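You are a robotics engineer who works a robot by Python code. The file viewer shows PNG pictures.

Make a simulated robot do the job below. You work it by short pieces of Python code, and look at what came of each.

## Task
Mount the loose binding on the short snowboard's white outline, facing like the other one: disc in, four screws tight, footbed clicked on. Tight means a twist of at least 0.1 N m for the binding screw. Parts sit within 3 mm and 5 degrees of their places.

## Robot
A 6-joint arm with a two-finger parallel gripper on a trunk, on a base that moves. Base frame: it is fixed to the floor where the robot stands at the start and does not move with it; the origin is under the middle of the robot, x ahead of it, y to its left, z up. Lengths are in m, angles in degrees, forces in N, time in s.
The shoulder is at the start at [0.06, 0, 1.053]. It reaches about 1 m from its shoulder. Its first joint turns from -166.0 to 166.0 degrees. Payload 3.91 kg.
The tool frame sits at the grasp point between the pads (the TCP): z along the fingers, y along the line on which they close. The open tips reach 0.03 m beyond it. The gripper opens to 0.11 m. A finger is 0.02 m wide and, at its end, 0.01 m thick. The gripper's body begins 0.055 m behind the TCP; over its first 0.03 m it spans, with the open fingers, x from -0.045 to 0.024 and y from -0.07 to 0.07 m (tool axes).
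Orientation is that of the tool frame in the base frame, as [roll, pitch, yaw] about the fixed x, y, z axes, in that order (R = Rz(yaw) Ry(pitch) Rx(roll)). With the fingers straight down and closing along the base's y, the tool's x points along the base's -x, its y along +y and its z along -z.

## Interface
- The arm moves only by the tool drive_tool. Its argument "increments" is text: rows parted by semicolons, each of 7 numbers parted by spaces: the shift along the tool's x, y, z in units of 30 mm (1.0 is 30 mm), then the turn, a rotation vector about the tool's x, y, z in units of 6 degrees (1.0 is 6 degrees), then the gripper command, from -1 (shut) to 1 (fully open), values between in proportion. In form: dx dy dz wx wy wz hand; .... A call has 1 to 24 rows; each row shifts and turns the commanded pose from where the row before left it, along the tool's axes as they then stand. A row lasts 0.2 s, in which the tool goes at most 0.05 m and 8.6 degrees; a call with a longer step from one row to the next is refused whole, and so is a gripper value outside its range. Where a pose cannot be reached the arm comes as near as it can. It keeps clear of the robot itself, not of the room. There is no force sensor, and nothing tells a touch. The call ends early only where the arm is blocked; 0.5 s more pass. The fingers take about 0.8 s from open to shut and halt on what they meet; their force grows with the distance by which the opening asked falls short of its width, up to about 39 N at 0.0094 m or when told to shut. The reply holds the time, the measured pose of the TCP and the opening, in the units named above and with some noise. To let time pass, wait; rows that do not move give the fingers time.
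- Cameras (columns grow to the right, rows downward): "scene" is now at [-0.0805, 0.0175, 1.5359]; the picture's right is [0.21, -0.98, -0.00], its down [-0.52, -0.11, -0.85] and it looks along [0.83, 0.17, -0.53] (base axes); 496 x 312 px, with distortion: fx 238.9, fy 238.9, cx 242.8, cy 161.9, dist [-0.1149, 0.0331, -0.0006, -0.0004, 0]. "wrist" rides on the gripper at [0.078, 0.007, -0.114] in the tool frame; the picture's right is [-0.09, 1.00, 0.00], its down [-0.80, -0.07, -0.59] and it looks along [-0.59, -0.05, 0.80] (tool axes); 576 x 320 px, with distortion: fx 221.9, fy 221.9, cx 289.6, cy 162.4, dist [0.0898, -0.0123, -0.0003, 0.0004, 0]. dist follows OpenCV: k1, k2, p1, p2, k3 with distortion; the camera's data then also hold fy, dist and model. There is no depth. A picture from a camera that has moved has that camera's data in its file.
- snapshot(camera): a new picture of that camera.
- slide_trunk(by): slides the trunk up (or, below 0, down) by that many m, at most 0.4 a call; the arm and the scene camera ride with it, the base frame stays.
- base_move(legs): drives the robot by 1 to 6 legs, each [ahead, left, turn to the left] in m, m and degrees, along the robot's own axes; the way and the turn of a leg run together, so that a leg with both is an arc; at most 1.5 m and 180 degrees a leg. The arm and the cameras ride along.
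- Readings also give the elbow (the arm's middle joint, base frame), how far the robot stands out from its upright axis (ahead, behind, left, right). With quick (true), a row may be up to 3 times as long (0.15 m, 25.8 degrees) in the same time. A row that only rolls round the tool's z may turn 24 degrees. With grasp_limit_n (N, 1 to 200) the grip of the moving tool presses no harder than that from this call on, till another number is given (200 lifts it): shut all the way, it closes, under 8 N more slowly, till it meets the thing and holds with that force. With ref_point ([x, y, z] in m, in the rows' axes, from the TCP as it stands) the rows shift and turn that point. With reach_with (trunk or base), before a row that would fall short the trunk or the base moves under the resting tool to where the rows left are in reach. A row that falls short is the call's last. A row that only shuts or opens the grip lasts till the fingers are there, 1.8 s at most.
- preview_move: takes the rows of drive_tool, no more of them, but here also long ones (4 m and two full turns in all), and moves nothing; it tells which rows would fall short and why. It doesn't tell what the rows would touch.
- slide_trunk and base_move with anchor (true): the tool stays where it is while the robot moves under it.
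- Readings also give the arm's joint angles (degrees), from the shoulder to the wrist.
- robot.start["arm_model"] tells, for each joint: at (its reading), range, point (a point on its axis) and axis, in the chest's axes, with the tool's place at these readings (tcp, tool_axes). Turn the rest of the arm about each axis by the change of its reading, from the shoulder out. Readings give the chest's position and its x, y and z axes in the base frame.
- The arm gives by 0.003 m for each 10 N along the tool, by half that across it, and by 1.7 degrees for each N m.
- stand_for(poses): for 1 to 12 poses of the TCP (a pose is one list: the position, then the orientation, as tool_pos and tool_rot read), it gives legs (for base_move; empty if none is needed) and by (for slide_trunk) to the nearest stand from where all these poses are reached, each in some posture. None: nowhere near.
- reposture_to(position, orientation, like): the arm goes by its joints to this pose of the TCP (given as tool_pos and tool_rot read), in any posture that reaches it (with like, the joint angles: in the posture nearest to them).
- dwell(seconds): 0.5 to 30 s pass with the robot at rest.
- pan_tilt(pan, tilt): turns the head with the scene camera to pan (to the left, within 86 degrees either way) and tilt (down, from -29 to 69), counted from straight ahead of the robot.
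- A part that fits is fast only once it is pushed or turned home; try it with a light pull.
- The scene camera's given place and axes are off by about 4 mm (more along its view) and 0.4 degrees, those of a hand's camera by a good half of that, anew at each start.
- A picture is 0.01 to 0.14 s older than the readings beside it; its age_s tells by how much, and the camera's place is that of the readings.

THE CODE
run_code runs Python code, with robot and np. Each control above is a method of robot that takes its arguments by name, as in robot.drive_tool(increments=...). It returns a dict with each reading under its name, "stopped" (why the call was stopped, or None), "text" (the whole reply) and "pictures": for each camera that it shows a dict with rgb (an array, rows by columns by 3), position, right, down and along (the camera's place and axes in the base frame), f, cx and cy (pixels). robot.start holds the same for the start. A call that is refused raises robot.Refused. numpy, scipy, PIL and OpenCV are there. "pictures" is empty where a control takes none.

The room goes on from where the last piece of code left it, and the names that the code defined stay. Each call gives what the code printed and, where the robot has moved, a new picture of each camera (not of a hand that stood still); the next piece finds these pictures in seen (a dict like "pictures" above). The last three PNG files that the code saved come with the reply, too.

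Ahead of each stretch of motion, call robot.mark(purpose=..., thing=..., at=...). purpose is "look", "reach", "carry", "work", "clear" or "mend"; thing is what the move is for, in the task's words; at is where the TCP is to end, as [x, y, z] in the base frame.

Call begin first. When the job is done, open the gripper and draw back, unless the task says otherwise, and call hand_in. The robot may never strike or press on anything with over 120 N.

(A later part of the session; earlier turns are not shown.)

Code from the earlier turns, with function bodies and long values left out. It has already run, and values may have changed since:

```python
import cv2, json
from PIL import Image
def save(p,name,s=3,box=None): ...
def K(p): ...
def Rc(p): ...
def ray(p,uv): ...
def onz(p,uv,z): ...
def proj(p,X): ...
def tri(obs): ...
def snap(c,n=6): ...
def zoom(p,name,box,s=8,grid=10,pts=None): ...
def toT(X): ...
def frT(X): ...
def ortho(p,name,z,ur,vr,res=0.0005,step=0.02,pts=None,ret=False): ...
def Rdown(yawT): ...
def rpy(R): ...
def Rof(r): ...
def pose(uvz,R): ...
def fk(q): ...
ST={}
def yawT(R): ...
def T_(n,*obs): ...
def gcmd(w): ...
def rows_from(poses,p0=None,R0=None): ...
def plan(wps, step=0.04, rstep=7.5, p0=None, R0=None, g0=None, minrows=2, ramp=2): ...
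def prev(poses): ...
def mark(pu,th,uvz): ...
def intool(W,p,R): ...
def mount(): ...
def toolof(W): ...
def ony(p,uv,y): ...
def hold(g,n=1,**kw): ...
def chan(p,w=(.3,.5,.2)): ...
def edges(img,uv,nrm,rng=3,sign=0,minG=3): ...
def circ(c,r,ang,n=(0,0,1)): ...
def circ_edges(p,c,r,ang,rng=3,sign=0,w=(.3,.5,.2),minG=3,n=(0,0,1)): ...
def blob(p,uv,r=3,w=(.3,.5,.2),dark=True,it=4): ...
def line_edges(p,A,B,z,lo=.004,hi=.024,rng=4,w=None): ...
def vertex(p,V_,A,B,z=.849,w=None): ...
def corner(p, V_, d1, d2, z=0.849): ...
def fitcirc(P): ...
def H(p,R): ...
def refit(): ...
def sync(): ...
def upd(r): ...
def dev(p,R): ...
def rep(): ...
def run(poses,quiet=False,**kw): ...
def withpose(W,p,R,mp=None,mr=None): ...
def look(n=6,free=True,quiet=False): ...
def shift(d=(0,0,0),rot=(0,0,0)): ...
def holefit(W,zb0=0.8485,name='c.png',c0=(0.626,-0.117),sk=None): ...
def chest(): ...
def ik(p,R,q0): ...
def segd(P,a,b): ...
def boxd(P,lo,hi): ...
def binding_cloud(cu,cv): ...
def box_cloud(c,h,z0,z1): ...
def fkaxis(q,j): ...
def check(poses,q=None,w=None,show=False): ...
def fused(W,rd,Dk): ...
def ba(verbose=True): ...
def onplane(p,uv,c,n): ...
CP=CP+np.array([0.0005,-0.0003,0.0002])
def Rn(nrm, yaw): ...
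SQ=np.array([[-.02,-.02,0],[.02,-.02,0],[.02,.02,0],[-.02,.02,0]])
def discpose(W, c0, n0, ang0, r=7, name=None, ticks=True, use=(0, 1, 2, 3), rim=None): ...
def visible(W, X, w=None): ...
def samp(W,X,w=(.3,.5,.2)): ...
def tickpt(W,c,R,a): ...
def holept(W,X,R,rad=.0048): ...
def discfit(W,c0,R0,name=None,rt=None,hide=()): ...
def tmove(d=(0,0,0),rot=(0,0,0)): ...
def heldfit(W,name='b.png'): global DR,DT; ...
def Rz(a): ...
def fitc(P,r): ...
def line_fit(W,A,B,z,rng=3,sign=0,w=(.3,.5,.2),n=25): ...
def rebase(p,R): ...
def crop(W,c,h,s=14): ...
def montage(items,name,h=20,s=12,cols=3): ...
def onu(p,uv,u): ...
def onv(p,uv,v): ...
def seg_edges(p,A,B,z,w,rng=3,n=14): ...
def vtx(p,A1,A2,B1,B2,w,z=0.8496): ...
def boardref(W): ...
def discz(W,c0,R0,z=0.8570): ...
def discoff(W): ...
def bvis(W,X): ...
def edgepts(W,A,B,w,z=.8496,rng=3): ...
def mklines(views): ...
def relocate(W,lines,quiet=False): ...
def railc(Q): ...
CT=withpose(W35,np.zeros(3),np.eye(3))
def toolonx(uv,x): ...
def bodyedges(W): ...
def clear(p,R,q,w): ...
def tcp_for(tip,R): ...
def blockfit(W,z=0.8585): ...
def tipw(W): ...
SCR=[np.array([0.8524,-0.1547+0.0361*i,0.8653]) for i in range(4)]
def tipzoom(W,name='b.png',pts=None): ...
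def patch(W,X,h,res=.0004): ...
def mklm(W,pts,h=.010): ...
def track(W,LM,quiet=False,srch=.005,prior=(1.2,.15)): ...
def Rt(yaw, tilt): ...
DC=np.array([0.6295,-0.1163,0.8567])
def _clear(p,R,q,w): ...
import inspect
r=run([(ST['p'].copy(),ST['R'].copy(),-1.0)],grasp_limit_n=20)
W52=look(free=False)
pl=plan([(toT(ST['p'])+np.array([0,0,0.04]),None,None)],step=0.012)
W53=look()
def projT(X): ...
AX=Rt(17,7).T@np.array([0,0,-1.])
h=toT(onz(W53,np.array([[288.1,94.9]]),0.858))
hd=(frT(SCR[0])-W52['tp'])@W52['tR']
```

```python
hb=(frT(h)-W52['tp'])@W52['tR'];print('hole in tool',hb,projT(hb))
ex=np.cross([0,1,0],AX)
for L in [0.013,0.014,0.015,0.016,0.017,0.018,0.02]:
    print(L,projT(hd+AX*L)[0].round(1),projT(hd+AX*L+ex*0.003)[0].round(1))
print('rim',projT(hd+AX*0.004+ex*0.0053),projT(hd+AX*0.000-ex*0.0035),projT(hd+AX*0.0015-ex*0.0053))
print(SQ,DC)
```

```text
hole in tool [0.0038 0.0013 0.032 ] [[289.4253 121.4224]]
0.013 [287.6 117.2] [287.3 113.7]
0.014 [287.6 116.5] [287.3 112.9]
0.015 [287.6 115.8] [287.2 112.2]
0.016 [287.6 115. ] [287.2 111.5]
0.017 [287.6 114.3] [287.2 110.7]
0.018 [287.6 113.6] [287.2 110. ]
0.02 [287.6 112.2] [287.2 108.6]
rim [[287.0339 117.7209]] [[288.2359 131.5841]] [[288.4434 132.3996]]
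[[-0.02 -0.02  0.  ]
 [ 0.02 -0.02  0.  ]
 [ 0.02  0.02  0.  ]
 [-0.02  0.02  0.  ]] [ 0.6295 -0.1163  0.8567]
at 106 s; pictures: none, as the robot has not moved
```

```python
for k in sorted([k for k in globals() if k.startswith('W') and k[1:].isdigit()],key=lambda s:int(s[1:])):
    W=globals()[k]
    if isinstance(W,dict) and 'tp' in W:
        q=proj(W,frT(np.array([[.853,-.173,.858],[.853,-.028,.858]])))
        print(k,toT(W['tp']),round(yawT(W['tR'])),q.round().tolist())
```

```text
W4 [0.8518 0.1221 0.9453] -90 [[13326.0, 137548.0], [258.0, -215.0]]
W5 [0.8518 0.1239 0.8894] -90 [[-999973.0, -9844131.0], [240.0, -352.0]]
W6 [0.8491 0.1203 0.934 ] -90 [[36089.0, 337088.0], [251.0, -219.0]]
W7 [ 0.5997 -0.0509  0.9066] -180 [[221.0, 285.0], [320.0, 278.0]]
W8 [ 0.6029 -0.0544  0.894 ] -180 [[221.0, 291.0], [325.0, 287.0]]
W9 [ 0.6037 -0.0521  0.8886] -180 [[217.0, 294.0], [322.0, 290.0]]
W10 [ 0.6028 -0.0524  0.8891] -180 [[218.0, 294.0], [322.0, 289.0]]
W11 [ 0.6024 -0.0528  0.8889] -180 [[218.0, 296.0], [323.0, 291.0]]
W12 [ 0.6304 -0.0741  1.0893] -168 [[227.0, 175.0], [299.0, 182.0]]
W13 [ 0.9656 -0.2117  0.995 ] -90 [[389.0, 108.0], [373.0, 196.0]]
W14 [ 0.9766 -0.1999  0.9076] -90 [[445.0, 145.0], [416.0, 268.0]]
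W15 [ 0.9776 -0.199   0.908 ] -90 [[447.0, 143.0], [417.0, 267.0]]
W16 [ 0.9762 -0.2049  0.8906] -90 [[457.0, 160.0], [425.0, 287.0]]
W17 [ 0.9766 -0.2047  0.8909] -90 [[457.0, 159.0], [425.0, 286.0]]
W18 [ 0.9741 -0.2032  0.9129] -90 [[436.0, 146.0], [411.0, 266.0]]
W19 [ 0.6298 -0.1159  0.9844] -117 [[105.0, 140.0], [197.0, 209.0]]
W20 [ 0.629  -0.118   0.8958] -117 [[37.0, 194.0], [172.0, 265.0]]
W21 [ 0.63   -0.117   0.8889] -117 [[29.0, 200.0], [171.0, 271.0]]
W22 [ 0.6294 -0.1165  0.8891] -117 [[26.0, 198.0], [169.0, 270.0]]
W23 [ 0.6288 -0.1198  0.8893] -117 [[33.0, 202.0], [172.0, 272.0]]
W24 [ 0.6251 -0.1255  1.0303] -117 [[133.0, 130.0], [209.0, 193.0]]
W25 [ 0.6045 -0.0535  0.9049] -179 [[219.0, 281.0], [320.0, 276.0]]
W26 [ 0.6035 -0.0525  0.8913] -180 [[216.0, 293.0], [321.0, 288.0]]
W27 [ 0.605  -0.0513  0.892 ] -180 [[215.0, 292.0], [320.0, 287.0]]
W28 [ 0.6061 -0.0563  0.9996] -180 [[235.0, 225.0], [316.0, 221.0]]
W29 [ 0.6044 -0.0528  0.8921] -180 [[216.0, 292.0], [321.0, 286.0]]
W30 [ 0.6046 -0.0528  0.8924] -180 [[216.0, 292.0], [321.0, 286.0]]
W31 [ 0.6042 -0.053   0.8922] -180 [[216.0, 292.0], [322.0, 287.0]]
W32 [ 0.6058 -0.0581  0.9999] -180 [[236.0, 225.0], [317.0, 221.0]]
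W33 [ 0.7895 -0.3508  1.1597] -128 [[323.0, 140.0], [360.0, 177.0]]
W34 [ 0.878  -0.4146  1.1118] 90 [[229.0, -293.0], [433.0, 1271.0]]
W35 [ 0.8775 -0.4087  1.0177] 90 [[198.0, -414.0], [46867.0, 320359.0]]
W36 [ 0.8774 -0.4085  1.0178] 90 [[198.0, -413.0], [45123.0, 308979.0]]
W37 [ 0.878  -0.4087  1.1178] 90 [[232.0, -272.0], [342.0, 565.0]]
W38 [ 0.8526 -0.1527  1.083 ] 90 [[290.0, 77.0], [278.0, -75.0]]
W39 [ 0.8519 -0.1501  1.0443] 90 [[291.0, 87.0], [278.0, -80.0]]
W40 [ 0.8527 -0.151   1.0385] 90 [[290.0, 88.0], [276.0, -84.0]]
W41 [ 0.8534 -0.1499  1.036 ] 90 [[290.0, 90.0], [275.0, -82.0]]
W42 [ 0.8535 -0.1499  1.0358] 90 [[290.0, 90.0], [275.0, -83.0]]
W43 [ 0.8526 -0.1506  1.0635] 90 [[290.0, 82.0], [278.0, -76.0]]
W44 [ 0.8531 -0.1504  1.0352] 90 [[290.0, 89.0], [275.0, -84.0]]
W45 [ 0.853  -0.1499  1.0666] 90 [[290.0, 82.0], [277.0, -74.0]]
W46 [ 0.877  -0.4088  1.1129] 90 [[232.0, -277.0], [367.0, 762.0]]
W47 [ 0.8768 -0.41    1.0164] 90 [[201.0, -416.0], [46660.0, 329635.0]]
W48 [ 0.878  -0.4086  1.1171] 90 [[232.0, -272.0], [344.0, 576.0]]
W50 [ 0.8568 -0.1554  0.9268] 17 [[307.0, 105.0], [114.0, 65.0]]
W51 [ 0.8525 -0.155   0.8901] 17 [[312.0, 125.0], [77.0, 81.0]]
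W52 [ 0.8525 -0.1546  0.8902] 17 [[312.0, 125.0], [78.0, 81.0]]
W53 [ 0.8533 -0.1552  0.931 ] 17 [[308.0, 98.0], [115.0, 57.0]]
at 106 s; pictures: none, as the robot has not moved
```

```python
ims=[]
for k in ['W13','W14','W16','W19','W24','W38','W39','W50','W51','W53']:
    im=ortho(globals()[k],None,0.858,(0.825,0.882),(-0.19,-0.01),0.0003,0.01).copy();cv2.putText(im,k,(540,180),0,.6,(255,0,0),2);ims.append(im)
Image.fromarray(np.hstack([np.vstack(ims[:5]),np.vstack(ims[5:])])).save('o.png')
```

```text
at 106 s; pictures: o.png
```

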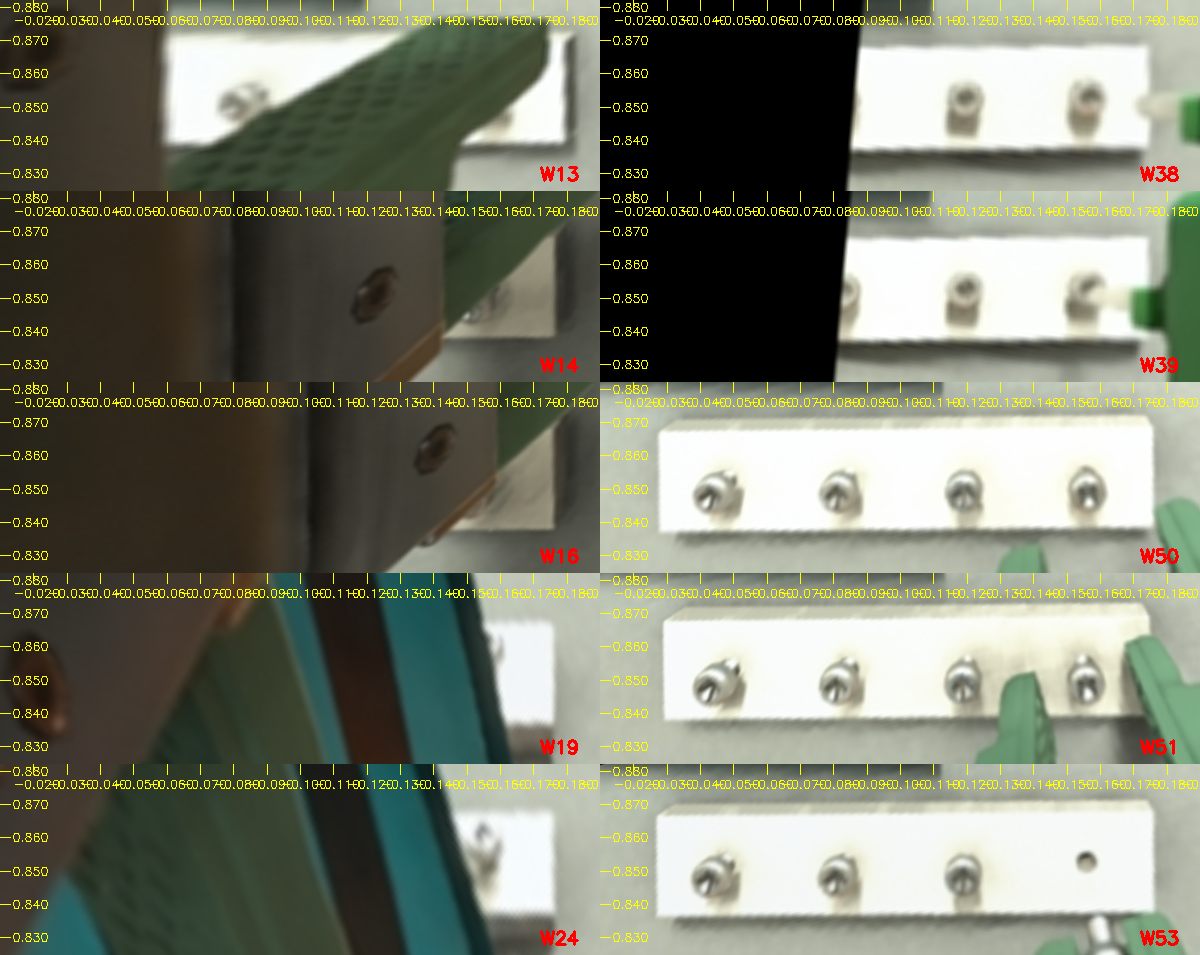

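```python
for k in ['W50','W51','W52','W53']:
    W=globals()[k]
    a=line_fit(W,(.841,-.028),(.864,-.028),.858,rng=3,n=12)
    b=line_fit(W,(.863,-.1745),(.867,-.1745),.858,rng=3,n=6)
    c=line_fit(W,(.8375,-.035),(.8375,-.11),.858,rng=2.5)
    d=line_fit(W,(.8675,-.035),(.8675,-.165),.858,rng=2)
    print(k,a,b,c,d,'L',a[0][1]-b[0][1],'W',d[0][0]-c[0][0])
im=np.vstack([ortho(globals()[k],None,0.858,(0.825,0.882),(-0.19,-0.01),0.00015,0.01) for k in ['W52','W53']]);Image.fromarray(im).save('o.png')
```

```text
W50 (array([ 0.8522, -0.0275]), np.float64(0.37), np.float64(0.04)) (array([ 0.8649, -0.1758]), np.float64(0.3), np.float64(0.04)) (array([ 0.8376, -0.0725]), np.float64(-89.54), np.float64(0.09)) (array([ 0.8682, -0.1001]), np.float64(-89.33), np.float64(0.09)) L 0.14824336487630307 W 0.030601495798626255
W51 (array([ 0.8531, -0.0289]), np.float64(0.63), np.float64(0.02)) (array([ 0.865 , -0.1744]), np.float64(-27.3), np.float64(0.69)) (array([ 0.8385, -0.0728]), np.float64(-89.51), np.float64(0.08)) (array([ 0.8685, -0.1002]), np.float64(-89.51), np.float64(0.1)) L 0.14548817458780322 W 0.029936393038601405
W52 (array([ 0.8518, -0.0269]), np.float64(0.46), np.float64(0.03)) (array([ 0.8649, -0.1749]), np.float64(-1.07), np.float64(0.02)) (array([ 0.8375, -0.0725]), np.float64(-89.51), np.float64(0.09)) (array([ 0.8679, -0.1   ]), np.float64(-89.26), np.float64(0.1)) L 0.14794190432222237 W 0.030417631391978173
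W53 (array([ 0.8519, -0.0269]), np.float64(0.56), np.float64(0.02)) (array([ 0.8649, -0.176 ]), np.float64(1.03), np.float64(0.05)) (array([ 0.8368, -0.0723]), np.float64(-89.52), np.float64(0.06)) (array([ 0.8674, -0.0999]), np.float64(-89.44), np.float64(0.08)) L 0.14914250944220364 W 0.03060477025653885
at 106 s; pictures: o.png
```

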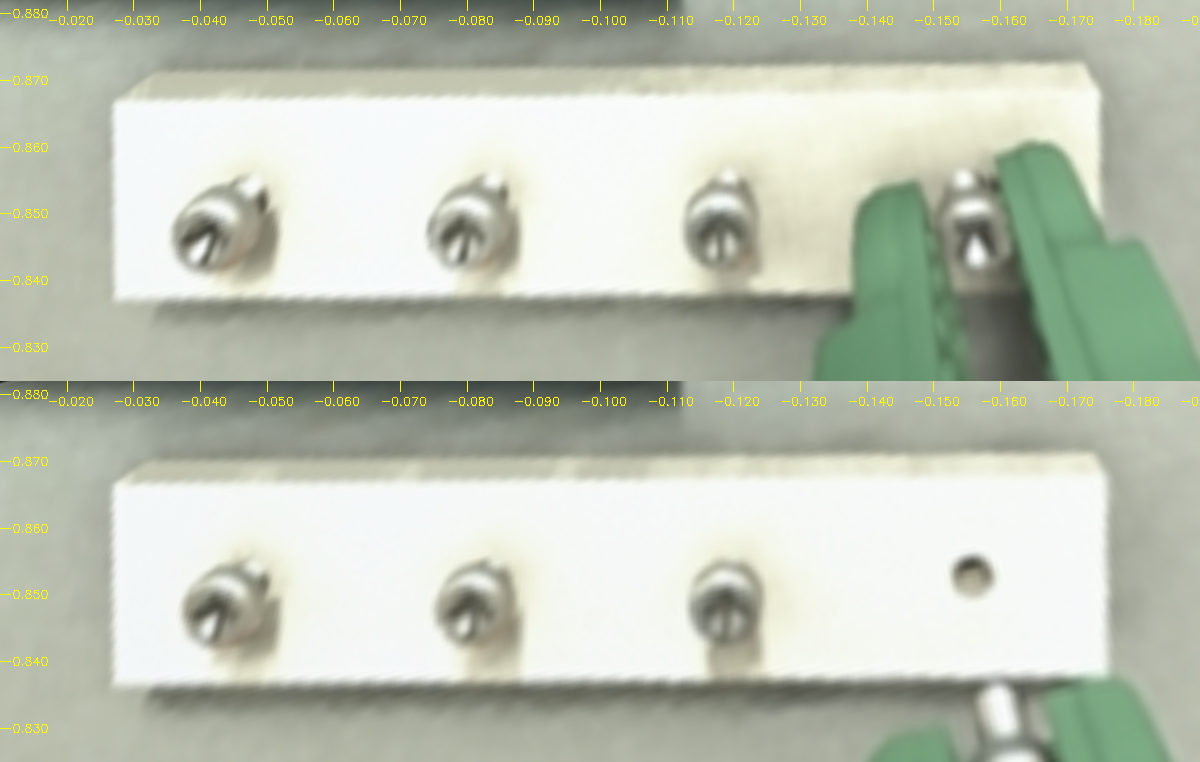

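```python
Xh=np.array([0.8533,-0.1548,0.858]);hb=(frT(Xh)-W52['tp'])@W52['tR'];hb=CP+(hb-CP)*1.003
AX=W52['tR'].T@np.array([0,0,-1.])
print(hb,AX,projT(hb),projT(hb-AX*0.010),projT(hb+AX*0.008),projT(hb+AX*0.008+ex*.003))
STIP=hb+AX*0.008;print('STIP',STIP)
def tcp_s(tip,R,S=None): return np.array(tip)-toT(R@(STIP if S is None else S))
for hi in range(4):
  for yw in [88,95,102]:
    R=Rt(yw,7);t=tcp_s(DC+SQ[hi]+[0,0,-0.007],R)
    q,e=ik(frT(t),R,np.array([-5,40,0,110,0,25,90.]));print(hi,yw,t,np.round(q),clear(frT(t),R,q,0.02)['bind'])
```

```text
[0.0044 0.0005 0.0323] [0.1235 0.0039 0.9923] [[288.1358 120.5294]] [[288.2092 128.6809]] [[288.0816 114.5012]] [[287.7103 110.9189]]
STIP [0.0054 0.0005 0.0402]
0 88 [ 0.609  -0.1368  0.8903] [-17.  47.   0. 114. -20.  20. 116.] ('cam', np.float64(0.019))
0 95 [ 0.609  -0.1368  0.8903] [-16.  47.   0. 115. -22.  19. 110.] ('cam', np.float64(0.02))
0 102 [ 0.6091 -0.1369  0.8903] [-16.  47.   0. 116. -23.  18. 105.] ('fing', np.float64(0.023))
1 88 [ 0.649  -0.1368  0.8903] [-16.  49.   0. 107. -16.  26. 111.] ('body', np.float64(0.015))
1 95 [ 0.649  -0.1368  0.8903] [-16.  49.   0. 107. -17.  25. 105.] ('body', np.float64(0.012))
1 102 [ 0.6491 -0.1369  0.8903] [-16.  49.   0. 108. -18.  23.  99.] ('body', np.float64(0.013))
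2 88 [ 0.649  -0.0968  0.8903] [-22.  49.   0. 107. -15.  26. 116.] ('body', np.float64(0.015))
2 95 [ 0.649  -0.0968  0.8903] [-22.  49.   0. 107. -17.  25. 110.] ('body', np.float64(0.017))
2 102 [ 0.6491 -0.0969  0.8903] [-22.  49.   0. 108. -17.  24. 104.] ('body', np.float64(0.02))
3 88 [ 0.609  -0.0968  0.8903] [-23.  47.   0. 114. -19.  21. 121.] ('cam', np.float64(0.023))
3 95 [ 0.609  -0.0968  0.8903] [-23.  47.   0. 115. -21.  20. 116.] ('cam', np.float64(0.024))
3 102 [ 0.6091 -0.0969  0.8903] [-23.  47.   0. 116. -23.  18. 110.] ('body2', np.float64(0.023))
at 106 s; pictures: none, as the robot has not moved
```

```python
def plen(pl): return np.linalg.norm(np.diff([ST['p']]+[p[0] for p in pl],axis=0),axis=1).sum()
hi=0;R=Rt(97,7);hv=tcp_s(DC+SQ[hi]+[0,0,0.012],R)
A=[((0.85,-0.175,0.985),Rt(22,7),None),((0.785,-0.235,1.02),Rt(45,7),None),((0.68,-0.20,1.02),Rt(80,7),None),((hv[0]+.005,hv[1]-.003,0.975),R,None),(hv,R,None)]
B=[((0.85,-0.16,1.06),Rt(30,7),None),((0.78,-0.16,1.135),Rt(55,7),None),((0.66,-0.145,1.09),Rt(85,7),None),((hv[0]+.003,hv[1],0.98),R,None),(hv,R,None)]
for X in (A,B):
    pl=plan(X);print(len(pl),plen(pl));check(pl,show=True)
```

```text
15 0.4368294352614627
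0 [ 0.8523 -0.1608  0.9525] 19 [-11.  60.   0.  59.  -2.  68. 162.] {'bind': ('body2', np.float64(0.014)), 'other': ('fore', np.float64(0.32)), 'green': ('body2', np.float64(0.172)), 'yellow': ('body2', np.float64(0.206))}
1 [ 0.8501 -0.1747  0.9847] 22 [-10.  58.   0.  58.  -3.  70. 157.] {'bind': ('body', np.float64(0.016)), 'other': ('fore', np.float64(0.341)), 'green': ('body2', np.float64(0.157)), 'yellow': ('body2', np.float64(0.197))}
2 [ 0.8385 -0.1956  1.0012] 29 [ -8.  55.   0.  60.  -4.  70. 149.] {'bind': ('body', np.float64(0.027)), 'other': ('fore', np.float64(0.361)), 'green': ('body2', np.float64(0.138)), 'yellow': ('body', np.float64(0.186))}
3 [ 0.8154 -0.2197  1.0137] 36 [ -6.  52.   0.  65.  -5.  68. 140.] {'bind': ('body', np.float64(0.037)), 'other': ('fore', np.float64(0.382)), 'green': ('body', np.float64(0.119)), 'yellow': ('body', np.float64(0.18))}
4 [ 0.7902 -0.2343  1.0197] 43 [ -5.  49.   0.  70.  -6.  66. 132.] {'bind': ('body', np.float64(0.042)), 'other': ('cam', np.float64(0.385)), 'green': ('body', np.float64(0.115)), 'yellow': ('body', np.float64(0.187))}
5 [ 0.7693 -0.2339  1.02  ] 50 [ -5.  46.   0.  75.  -7.  62. 126.] {'bind': ('cam', np.float64(0.041)), 'other': ('cam', np.float64(0.365)), 'green': ('body', np.float64(0.124)), 'yellow': ('body', np.float64(0.202))}
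6 [ 0.7486 -0.2294  1.02  ] 58 [ -5.  44.   0.  80.  -7.  59. 120.] {'bind': ('cam', np.float64(0.035)), 'other': ('cam', np.float64(0.346)), 'green': ('body', np.float64(0.137)), 'yellow': ('body', np.float64(0.219))}
7 [ 0.7275 -0.222   1.02  ] 65 [ -6.  42.   0.  85.  -8.  56. 114.] {'bind': ('cam', np.float64(0.035)), 'other': ('cam', np.float64(0.328)), 'green': ('body', np.float64(0.154)), 'yellow': ('body', np.float64(0.236))}
8 [ 0.7059 -0.2125  1.02  ] 72 [ -7.  39.   0.  90.  -9.  53. 108.] {'bind': ('cam', np.float64(0.035)), 'other': ('cam', np.float64(0.314)), 'green': ('body', np.float64(0.174)), 'yellow': ('body', np.float64(0.256))}
9 [ 0.6833 -0.2016  1.02  ] 79 [ -8.  36.   0.  95.  -9.  50. 103.] {'bind': ('fing', np.float64(0.036)), 'other': ('cam', np.float64(0.304)), 'green': ('body', np.float64(0.197)), 'yellow': ('body', np.float64(0.278))}
10 [ 0.6553 -0.181   1.0133] 86 [-10.  34.   0. 101. -10.  45. 100.] {'bind': ('fing', np.float64(0.034)), 'other': ('cam', np.float64(0.287)), 'green': ('body', np.float64(0.231)), 'yellow': ('body', np.float64(0.31))}
11 [ 0.6259 -0.1516  0.9936] 92 [-15.  33.   0. 109. -11.  39.  99.] {'bind': ('fing', np.float64(0.052)), 'other': ('cam', np.float64(0.251)), 'green': ('body2', np.float64(0.274)), 'yellow': ('body', np.float64(0.35))}
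12 [ 0.613  -0.1392  0.9688] 97 [-16.  35.   0. 112. -13.  33.  99.] {'bind': ('fing', np.float64(0.056)), 'other': ('cam', np.float64(0.226)), 'green': ('body2', np.float64(0.293)), 'yellow': ('body2', np.float64(0.367))}
13 [ 0.6096 -0.1371  0.9318] 97 [-17.  41.   0. 114. -16.  26. 102.] {'bind': ('fing', np.float64(0.034)), 'other': ('cam', np.float64(0.211)), 'green': ('body2', np.float64(0.297)), 'yellow': ('body2', np.float64(0.37))}
14 [ 0.6091 -0.1368  0.9093] 97 [-17.  44.   0. 115. -19.  22. 105.] {'bind': ('fing', np.float64(0.024)), 'other': ('cam', np.float64(0.205)), 'green': ('body2', np.float64(0.297)), 'yellow': ('body2', np.float64(0.371))}
clearance {'bind': ('body2', 0.014, 0), 'other': ('cam', 0.205, 14), 'green': ('body', 0.115, 4), 'yellow': ('body', 0.18, 3)} end q [-16.6  44.2   0.  114.7 -19.   21.9 105.5]
17 0.5613580938707569
0 [ 0.8525 -0.1558  0.9538] 19 [-12.  60.   0.  59.  -2.  68. 162.] {'bind': ('body2', np.float64(0.014)), 'other': ('fore', np.float64(0.316)), 'green': ('body2', np.float64(0.177)), 'yellow': ('body2', np.float64(0.21))}
1 [ 0.8521 -0.158   0.9962] 23 [-12.  57.   0.  58.  -3.  72. 158.] {'bind': ('body', np.float64(0.011)), 'other': ('fore', np.float64(0.332)), 'green': ('body2', np.float64(0.174)), 'yellow': ('body', np.float64(0.213))}
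2 [ 0.8511 -0.1595  1.0332] 27 [-12.  54.   0.  57.  -3.  75. 154.] {'bind': ('body', np.float64(0.029)), 'other': ('fore', np.float64(0.348)), 'green': ('body', np.float64(0.175)), 'yellow': ('body', np.float64(0.218))}
3 [ 0.8496 -0.16    1.0637] 31 [-12.  52.   0.  56.  -4.  78. 150.] {'bind': ('fing', np.float64(0.053)), 'other': ('fore', np.float64(0.362)), 'green': ('body', np.float64(0.18)), 'yellow': ('body', np.float64(0.227))}
4 [ 0.8377 -0.16    1.0929] 38 [-12.  48.   0.  58.  -4.  80. 143.] {'bind': ('fing', np.float64(0.042)), 'other': ('cam', np.float64(0.361)), 'green': ('body', np.float64(0.191)), 'yellow': ('body', np.float64(0.242))}
5 [ 0.8148 -0.16    1.1188] 45 [-12.  44.   0.  62.  -5.  80. 136.] {'bind': ('fing', np.float64(0.037)), 'other': ('cam', np.float64(0.354)), 'green': ('body', np.float64(0.206)), 'yellow': ('body', np.float64(0.263))}
6 [ 0.7885 -0.16    1.1338] 53 [-12.  39.   0.  67.  -6.  78. 129.] {'bind': ('fing', np.float64(0.043)), 'other': ('cam', np.float64(0.347)), 'green': ('body', np.float64(0.219)), 'yellow': ('body', np.float64(0.282))}
7 [ 0.7628 -0.1593  1.1335] 60 [-13.  36.   0.  73.  -6.  75. 123.] {'bind': ('fing', np.float64(0.049)), 'other': ('cam', np.float64(0.338)), 'green': ('body', np.float64(0.227)), 'yellow': ('body', np.float64(0.294))}
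8 [ 0.732  -0.156   1.1261] 67 [-13.  32.   0.  80.  -7.  71. 117.] {'bind': ('fing', np.float64(0.05)), 'other': ('cam', np.float64(0.33)), 'green': ('body', np.float64(0.237)), 'yellow': ('body', np.float64(0.309))}
9 [ 0.6999 -0.1514  1.1139] 74 [-14.  29.   0.  87.  -7.  66. 111.] {'bind': ('fing', np.float64(0.061)), 'other': ('cam', np.float64(0.323)), 'green': ('body', np.float64(0.25)), 'yellow': ('body', np.float64(0.325))}
10 [ 0.6716 -0.1468  1.0986] 81 [-15.  27.   0.  94.  -8.  61. 106.] {'bind': ('fing', np.float64(0.078)), 'other': ('cam', np.float64(0.31)), 'green': ('body', np.float64(0.263)), 'yellow': ('body', np.float64(0.34))}
11 [ 0.6503 -0.1434  1.0795] 87 [-16.  26.   0.  99.  -8.  56. 102.] {'bind': ('fing', np.float64(0.088)), 'other': ('cam', np.float64(0.297)), 'green': ('body', np.float64(0.273)), 'yellow': ('body', np.float64(0.351))}
12 [ 0.6309 -0.14    1.0461] 91 [-16.  27.   0. 105.  -9.  48. 100.] {'bind': ('fing', np.float64(0.087)), 'other': ('cam', np.float64(0.272)), 'green': ('body', np.float64(0.282)), 'yellow': ('body', np.float64(0.36))}
13 [ 0.6164 -0.1374  1.0056] 94 [-17.  31.   0. 110. -11.  40.  99.] {'bind': ('fing', np.float64(0.072)), 'other': ('cam', np.float64(0.243)), 'green': ('body2', np.float64(0.292)), 'yellow': ('body', np.float64(0.367))}
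14 [ 0.6112 -0.1368  0.9672] 97 [-17.  35.   0. 113. -13.  32.  99.] {'bind': ('fing', np.float64(0.057)), 'other': ('cam', np.float64(0.223)), 'green': ('body2', np.float64(0.296)), 'yellow': ('body2', np.float64(0.37))}
15 [ 0.6093 -0.1368  0.9289] 97 [-17.  41.   0. 114. -16.  25. 103.] {'bind': ('fing', np.float64(0.032)), 'other': ('cam', np.float64(0.21)), 'green': ('body2', np.float64(0.297)), 'yellow': ('body2', np.float64(0.371))}
16 [ 0.6091 -0.1368  0.9093] 97 [-17.  44.   0. 115. -19.  22. 105.] {'bind': ('fing', np.float64(0.024)), 'other': ('cam', np.float64(0.205)), 'green': ('body2', np.float64(0.297)), 'yellow': ('body2', np.float64(0.371))}
clearance {'bind': ('body', 0.011, 1), 'other': ('cam', 0.205, 16), 'green': ('body2', 0.174, 1), 'yellow': ('body2', 0.21, 0)} end q [-16.6  44.2   0.  114.7 -19.   21.9 105.5]
at 106 s; pictures: none, as the robot has not moved
```

```python
A=[((0.858,-0.175,0.98),Rt(22,7),None),((0.785,-0.235,1.02),Rt(45,7),None),((0.68,-0.20,1.02),Rt(80,7),None),((hv[0]+.005,hv[1]-.003,0.975),R,None),(hv,R,None)]
pl=plan(A,ramp=3);check(pl)
mark('carry','binding screw',tcp_s(DC+SQ[0]+[0,0,-0.006],R))
run(pl)
W54=look()
save(W54,'w54.png',2)
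pts=np.r_[proj(W54,frT(DC+SQ)),projT(STIP)]
zoom(W54,'z1.png',(220,40,340,145),10,10,pts)
print(pts)
print(discz(W54,DC,Rz(0),z=.8567))
```

```text
clearance {'bind': ('body2', 0.018, 1), 'other': ('cam', 0.205, 15), 'green': ('body', 0.113, 4), 'yellow': ('body', 0.178, 3)} end q [-16.6  44.2   0.  114.7 -19.   21.9 105.5]
t 109.5 cmd [ 0.6091 -0.1368  0.9093] yaw 97.0 read-cmd [ 0.2 -1.4 -0.1] [-0.   0.  -0.1] open 0.0097 q [-16.6, 44.4, 0.0, 114.6, -19.1, 21.8, 105.7] stopped None
  cam-cmd [-0.5 -0.9 -0.6] [ 0.03  0.01 -0.06] fused [ 0.609  -0.1376  0.909 ]
[[288.1093 105.4881]
 [339.3489 106.5057]
 [351.863   50.0756]
 [289.9814  48.67  ]
 [288.0816 114.5012]]
(array([ 0.6297, -0.1162,  0.8567]), np.float64(0.19845785846113673), np.float64(1.0039199166813482))
at 110 s; pictures: scene, wrist, w54.png, z1.png
```

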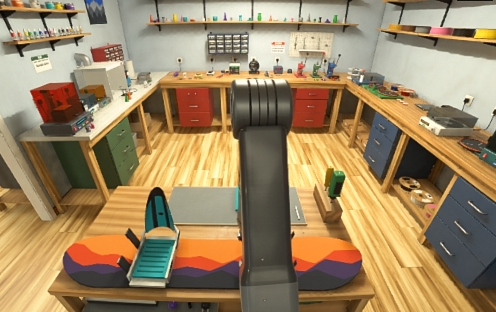

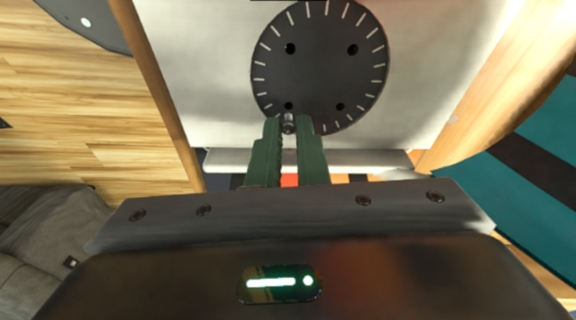

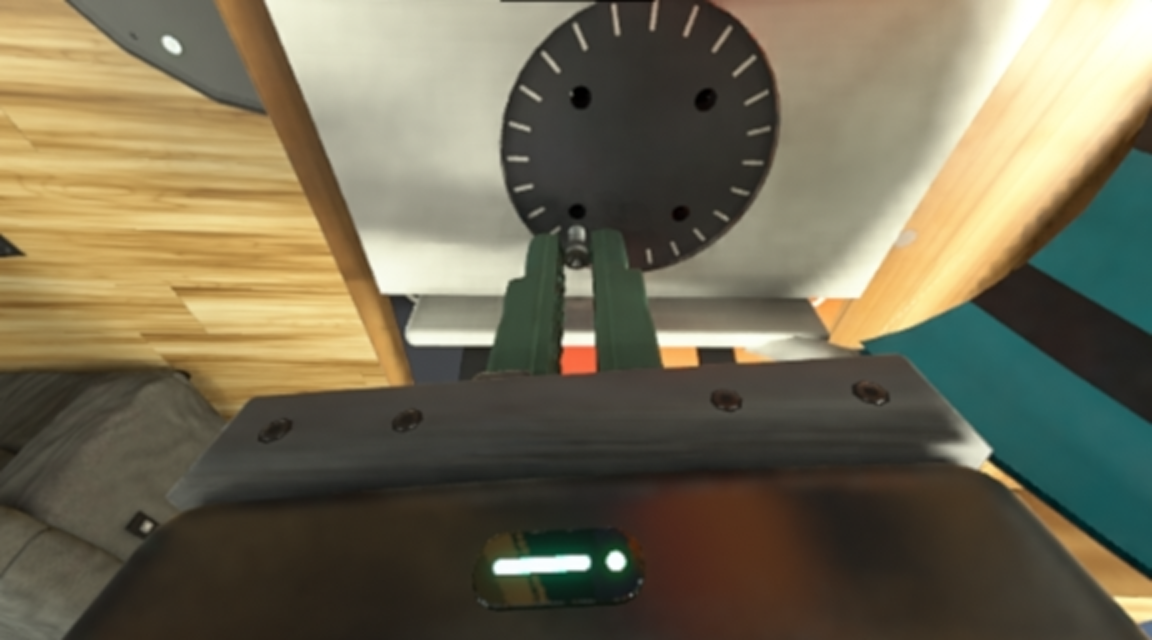

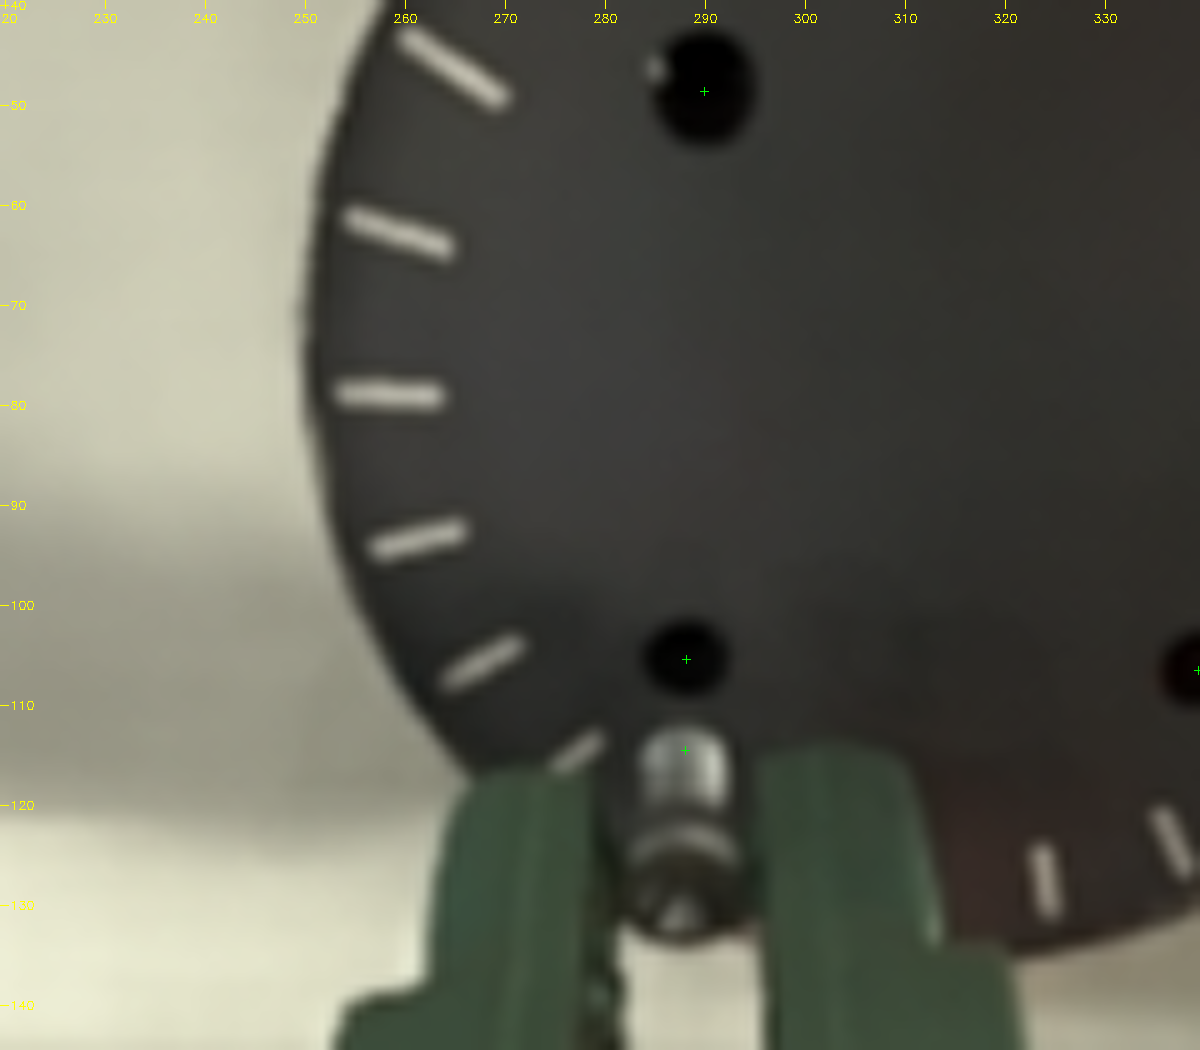

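```python
def hole_tool(W,hi,hide=()):
    c,a,s=discz(W,DC,Rz(0),z=.8567)
    X=c+(SQ[hi]@Rz(a).T)*s
    b=(frT(X)-W['tp'])@W['tR'];b=CP+(b-CP)/s
    return b,c,a,s
def offs(W,hi,S,A):
    b,c,a,s=hole_tool(W,hi)
    d=toT(W['tR']@(b-S))
    print('disc',c,round(a,2),round(s,4),'hole px',projT(b)[0].round(1),'tip px',projT(S)[0].round(1),'hole - tip (uvz mm)',np.round(d*1e3,2),'axis tilt',np.round(np.degrees(toT(W['tR']@A)[:2]),1))
    return d
STIP=hb+AX*0.0063;STIP[1]-=0.0001
print(STIP,projT(STIP+ex*.003))
d=offs(W54,0,STIP,AX)
W54b=look(8);d=offs(W54b,0,STIP,AX)
im=ortho(W54b,None,0.8567,(0.60,0.66),(-0.147,-0.087),0.00007,0.01);im=(255*(im/255.)**.5).astype(np.uint8);Image.fromarray(im).save('o.png')
```

```text
[0.0052 0.0004 0.0385] [[287.5822 112.1684]]
disc [ 0.6297 -0.1162  0.8567] 0.2 1.0039 hole px [288.3 105.5] tip px [288.  115.8] hole - tip (uvz mm) [  0.37   1.1  -12.85] axis tilt [0.2 0.1]
  cam-cmd [-0.5 -0.9 -0.6] [ 0.03  0.01 -0.06] fused [ 0.609  -0.1376  0.909 ]
disc [ 0.6297 -0.1162  0.8567] 0.2 1.004 hole px [288.3 105.5] tip px [288.  115.8] hole - tip (uvz mm) [  0.36   1.11 -12.83] axis tilt [0.2 0.1]
at 110 s; pictures: o.png
```

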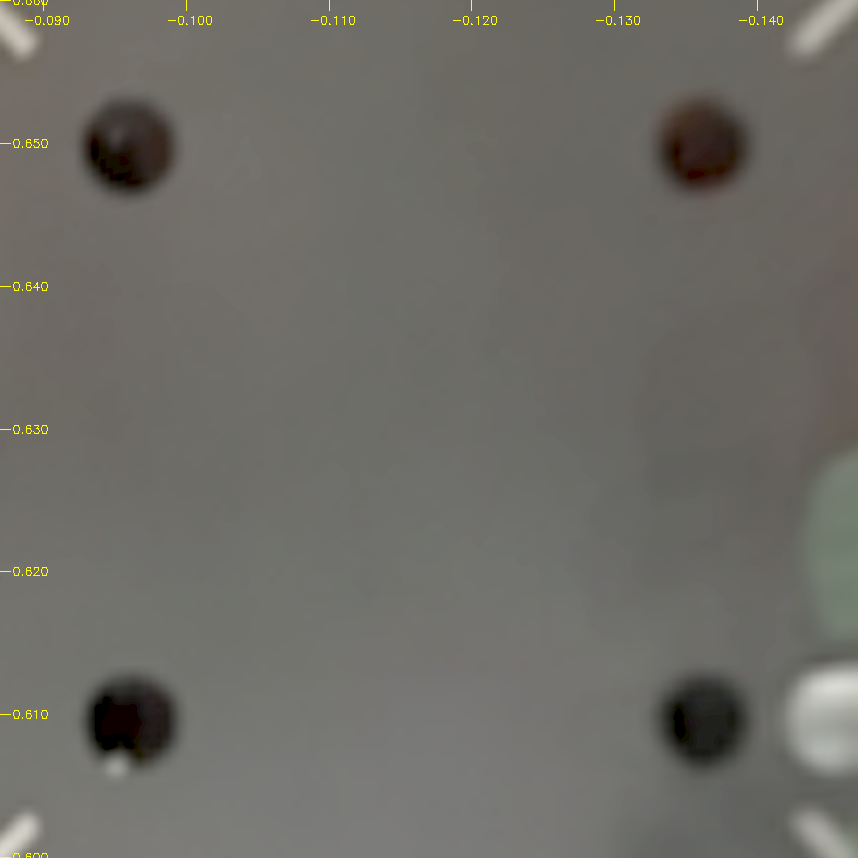

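```python
p,R_=shift(d+[0,0,0.0018])
run(plan([(p,R_,None)],step=0.005))
W55=look();d=offs(W55,0,STIP,AX)
def gz(W,name,box=(262,92,314,140),s=20,pts=None,gam=.55):
    Q=dict(W);Q['rgb']=(255*(W['rgb']/255.)**gam).astype(np.uint8);zoom(Q,name,box,s,5,pts)
gz(W55,'z1.png')
```

```text
t 110.8 cmd [ 0.6094 -0.1357  0.8983] yaw 97.0 read-cmd [ 1.1  0.  -0.8] [-0.   0.  -0.2] open 0.0097 q [-16.7, 46.2, 0.0, 114.7, -20.7, 20.0, 107.6] stopped None
  cam-cmd [ 0.   0.7 -0.5] [-0.03  0.02 -0.04] fused [ 0.6098 -0.1355  0.8978]
disc [ 0.6292 -0.1151  0.8567] 0.24 0.997 hole px [286.9 114.3] tip px [288.  115.8] hole - tip (uvz mm) [-0.79 -0.45 -2.68] axis tilt [0.2 0.1]
at 111 s; pictures: scene, wrist, z1.png
```

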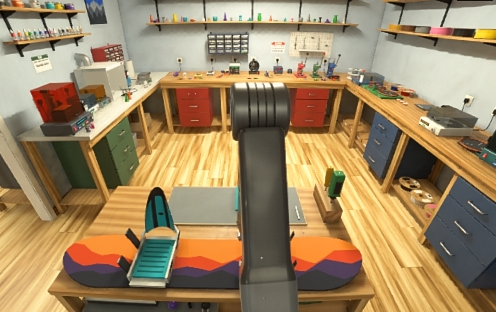

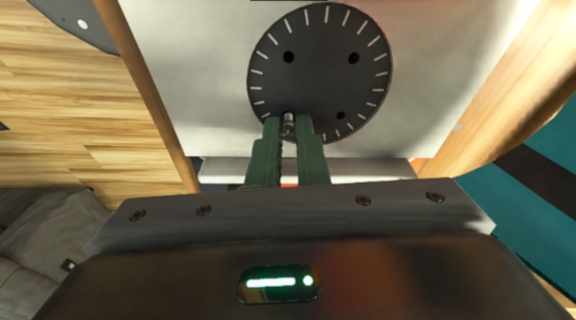

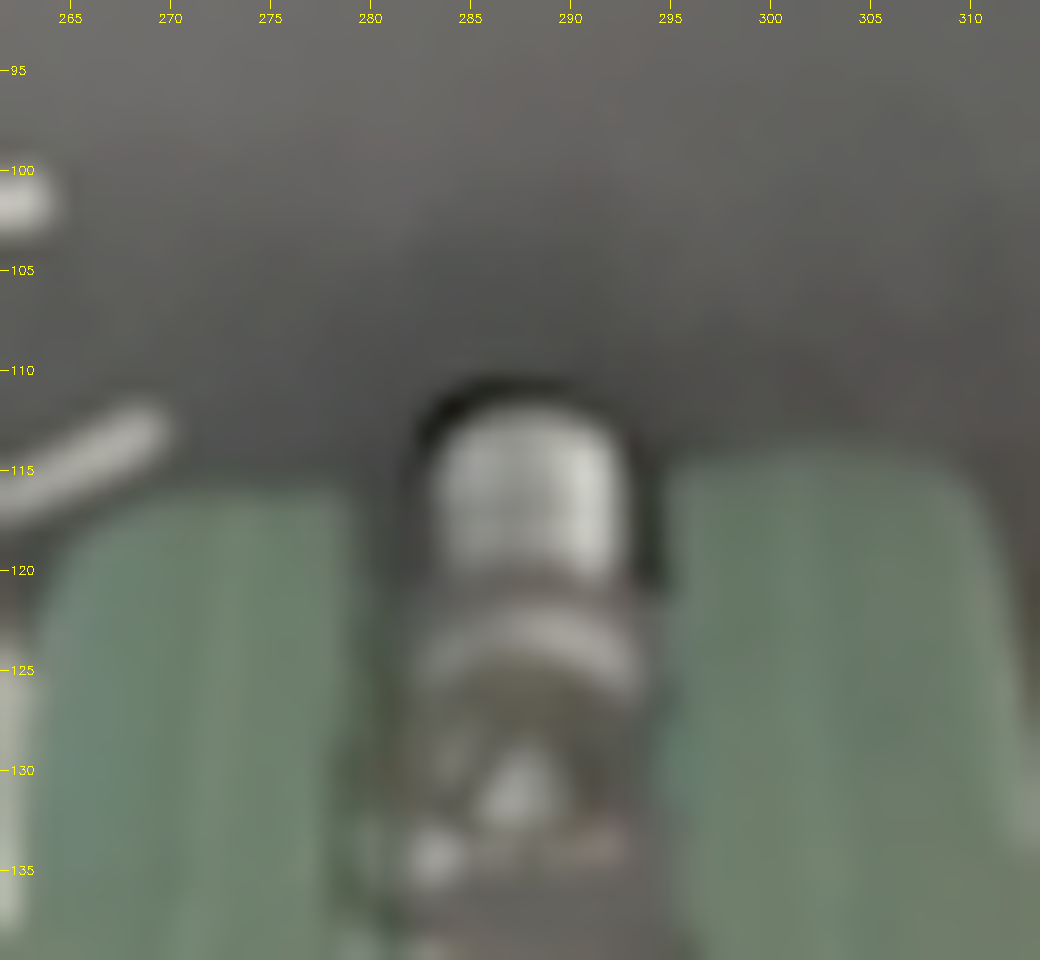

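```python
p,R_=shift(d+[0,0,0.0008])
run(plan([(p,R_,None)],step=0.005))
W56=look();d=offs(W56,0,STIP,AX)
gz(W56,'z1.png')
```

```text
t 111.5 cmd [ 0.6086 -0.1362  0.8964] yaw 97.0 read-cmd [ 0.8 -0.  -0.2] [ 0.   0.  -0.2] open 0.0097 q [-16.6, 46.4, 0.0, 114.9, -21.2, 19.6, 108.0] stopped None
  cam-cmd [ 0.2 -0.1 -0.3] [ 0.04 -0.03 -0.13] fused [ 0.609  -0.1362  0.8962]
disc [ 0.6294 -0.1153  0.8567] 0.17 0.9973 hole px [288.3 114.9] tip px [288.  115.8] hole - tip (uvz mm) [ 0.23  0.11 -1.  ] axis tilt [0.2 0.1]
at 112 s; pictures: scene, wrist, z1.png
```

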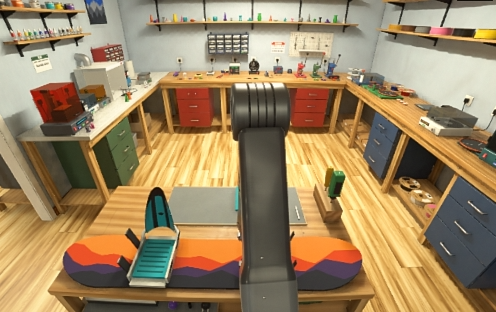

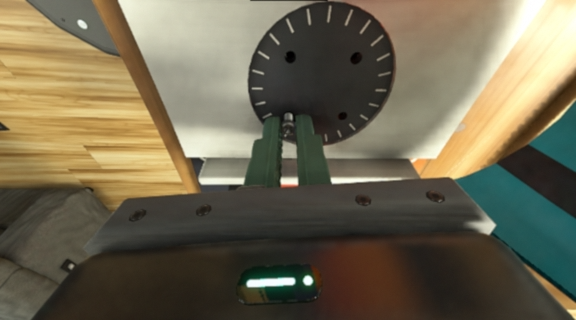

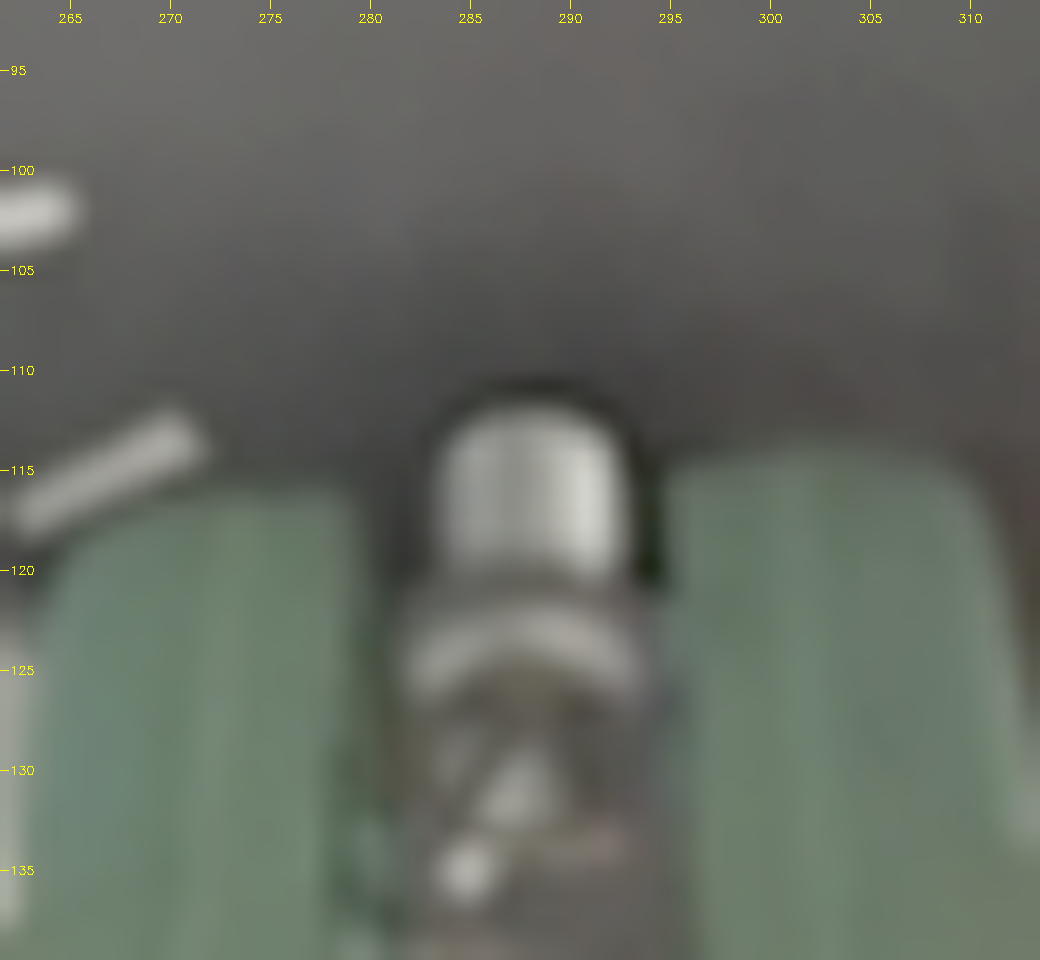

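```python
p,R_=shift([0.0001,0,-0.005])
run(plan([(p,R_,None)],step=0.002))
W57=look(free=False);d=offs(W57,0,STIP,AX)
gz(W57,'z1.png')
```

```text
t 112.7 cmd [ 0.6087 -0.1362  0.8914] yaw 97.0 read-cmd [-0.6 -0.7  0.1] [ 0.   0.  -0.1] open 0.0097 q [-16.5, 47.2, 0.0, 115.1, -22.2, 18.7, 108.9] stopped None
  cam-cmd [ 0.2 -0.3 -0.8] [-0.02 -0.13 -0.01] fused [ 0.6086 -0.1367  0.891 ]
disc [ 0.6291 -0.1158  0.8567] 0.26 0.9962 hole px [288.5 118.8] tip px [288.  115.8] hole - tip (uvz mm) [0.35 0.   4.04] axis tilt [0.3 0.1]
at 113 s; pictures: scene, wrist, z1.png
```

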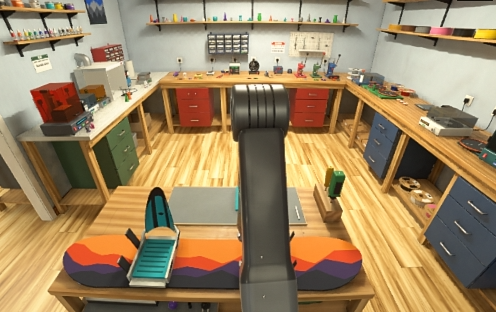

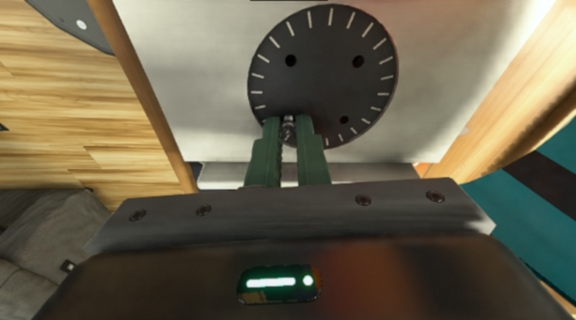

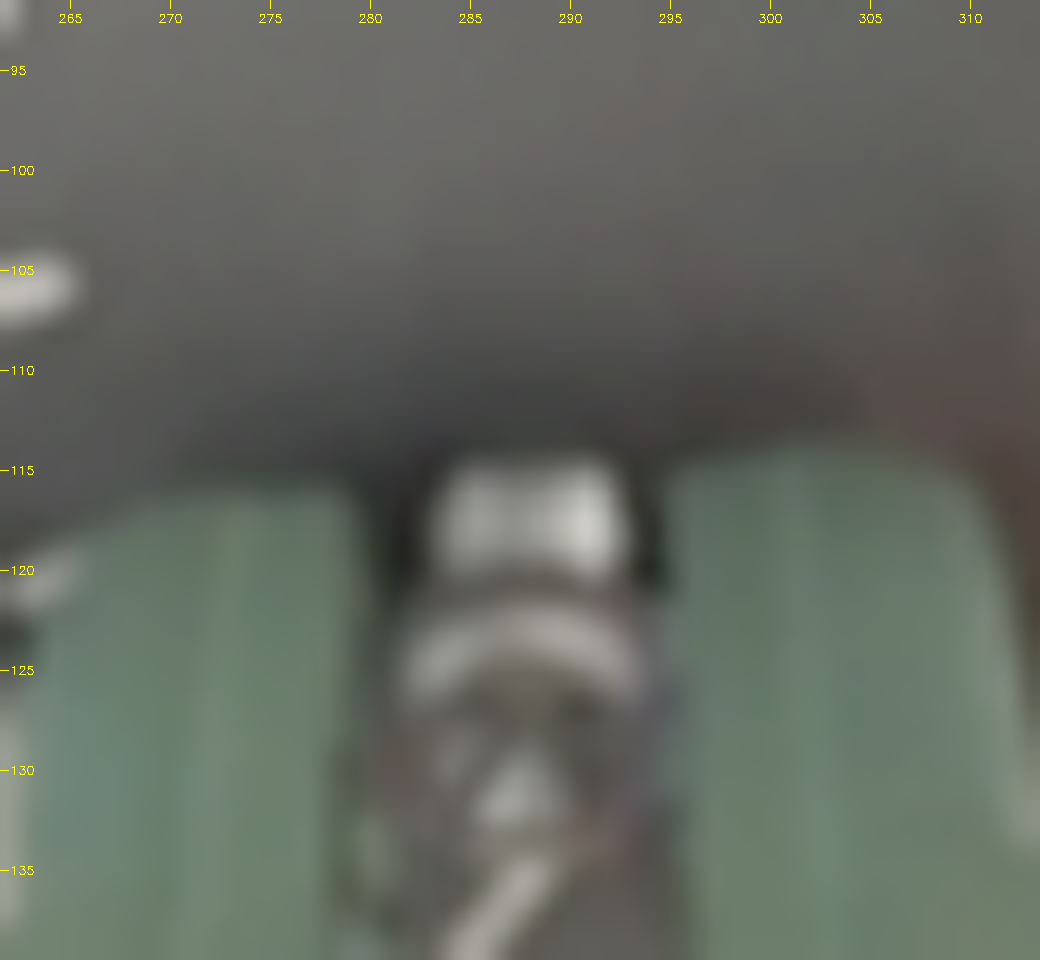

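```python
p,R_=shift([0.0001,0,-0.0019])
run(plan([(p,R_,None)],step=0.002),quiet=True)
mark('clear','binding screw',p+[0,0,0.03])
run([(ST['p'].copy(),ST['R'].copy(),gcmd(0.026))])
W58=look()
run(plan([(p+[0,0,0.03],None,None)],step=0.015))
W59=look();print(discz(W59,DC,Rz(0),z=.8567))
gz(W58,'z1.png');gz(W59,'z2.png',(262,72,314,120))
```

```text
t 114.0 cmd [ 0.6088 -0.1362  0.8895] yaw 97.0 read-cmd [ 0.2  0.4 -0.2] [-0.01  0.1  -0.11] open 0.0257 q [-16.5, 47.5, 0.0, 115.0, -22.4, 18.5, 109.2] stopped None
  cam-cmd [-0.  -0.5  0.4] [-0.08  0.1  -0.03] fused [ 0.6089 -0.1362  0.8896]
t 115.3 cmd [ 0.6088 -0.1362  0.9195] yaw 97.0 read-cmd [ 0.7  0.5 -2.3] [-0.01  0.1  -0.11] open 0.0257 q [-16.9, 42.8, 0.0, 114.3, -17.6, 23.6, 104.4] stopped None
  cam-cmd [ 0.9  0.5 -0.2] [ 0.02  0.06 -0.11] fused [ 0.6094 -0.1358  0.9186]
(array([ 0.6293, -0.1157,  0.8567]), np.float64(0.25866653722514343), np.float64(0.9983336065933899))
at 115 s; pictures: scene, wrist, z1.png, z2.png
```

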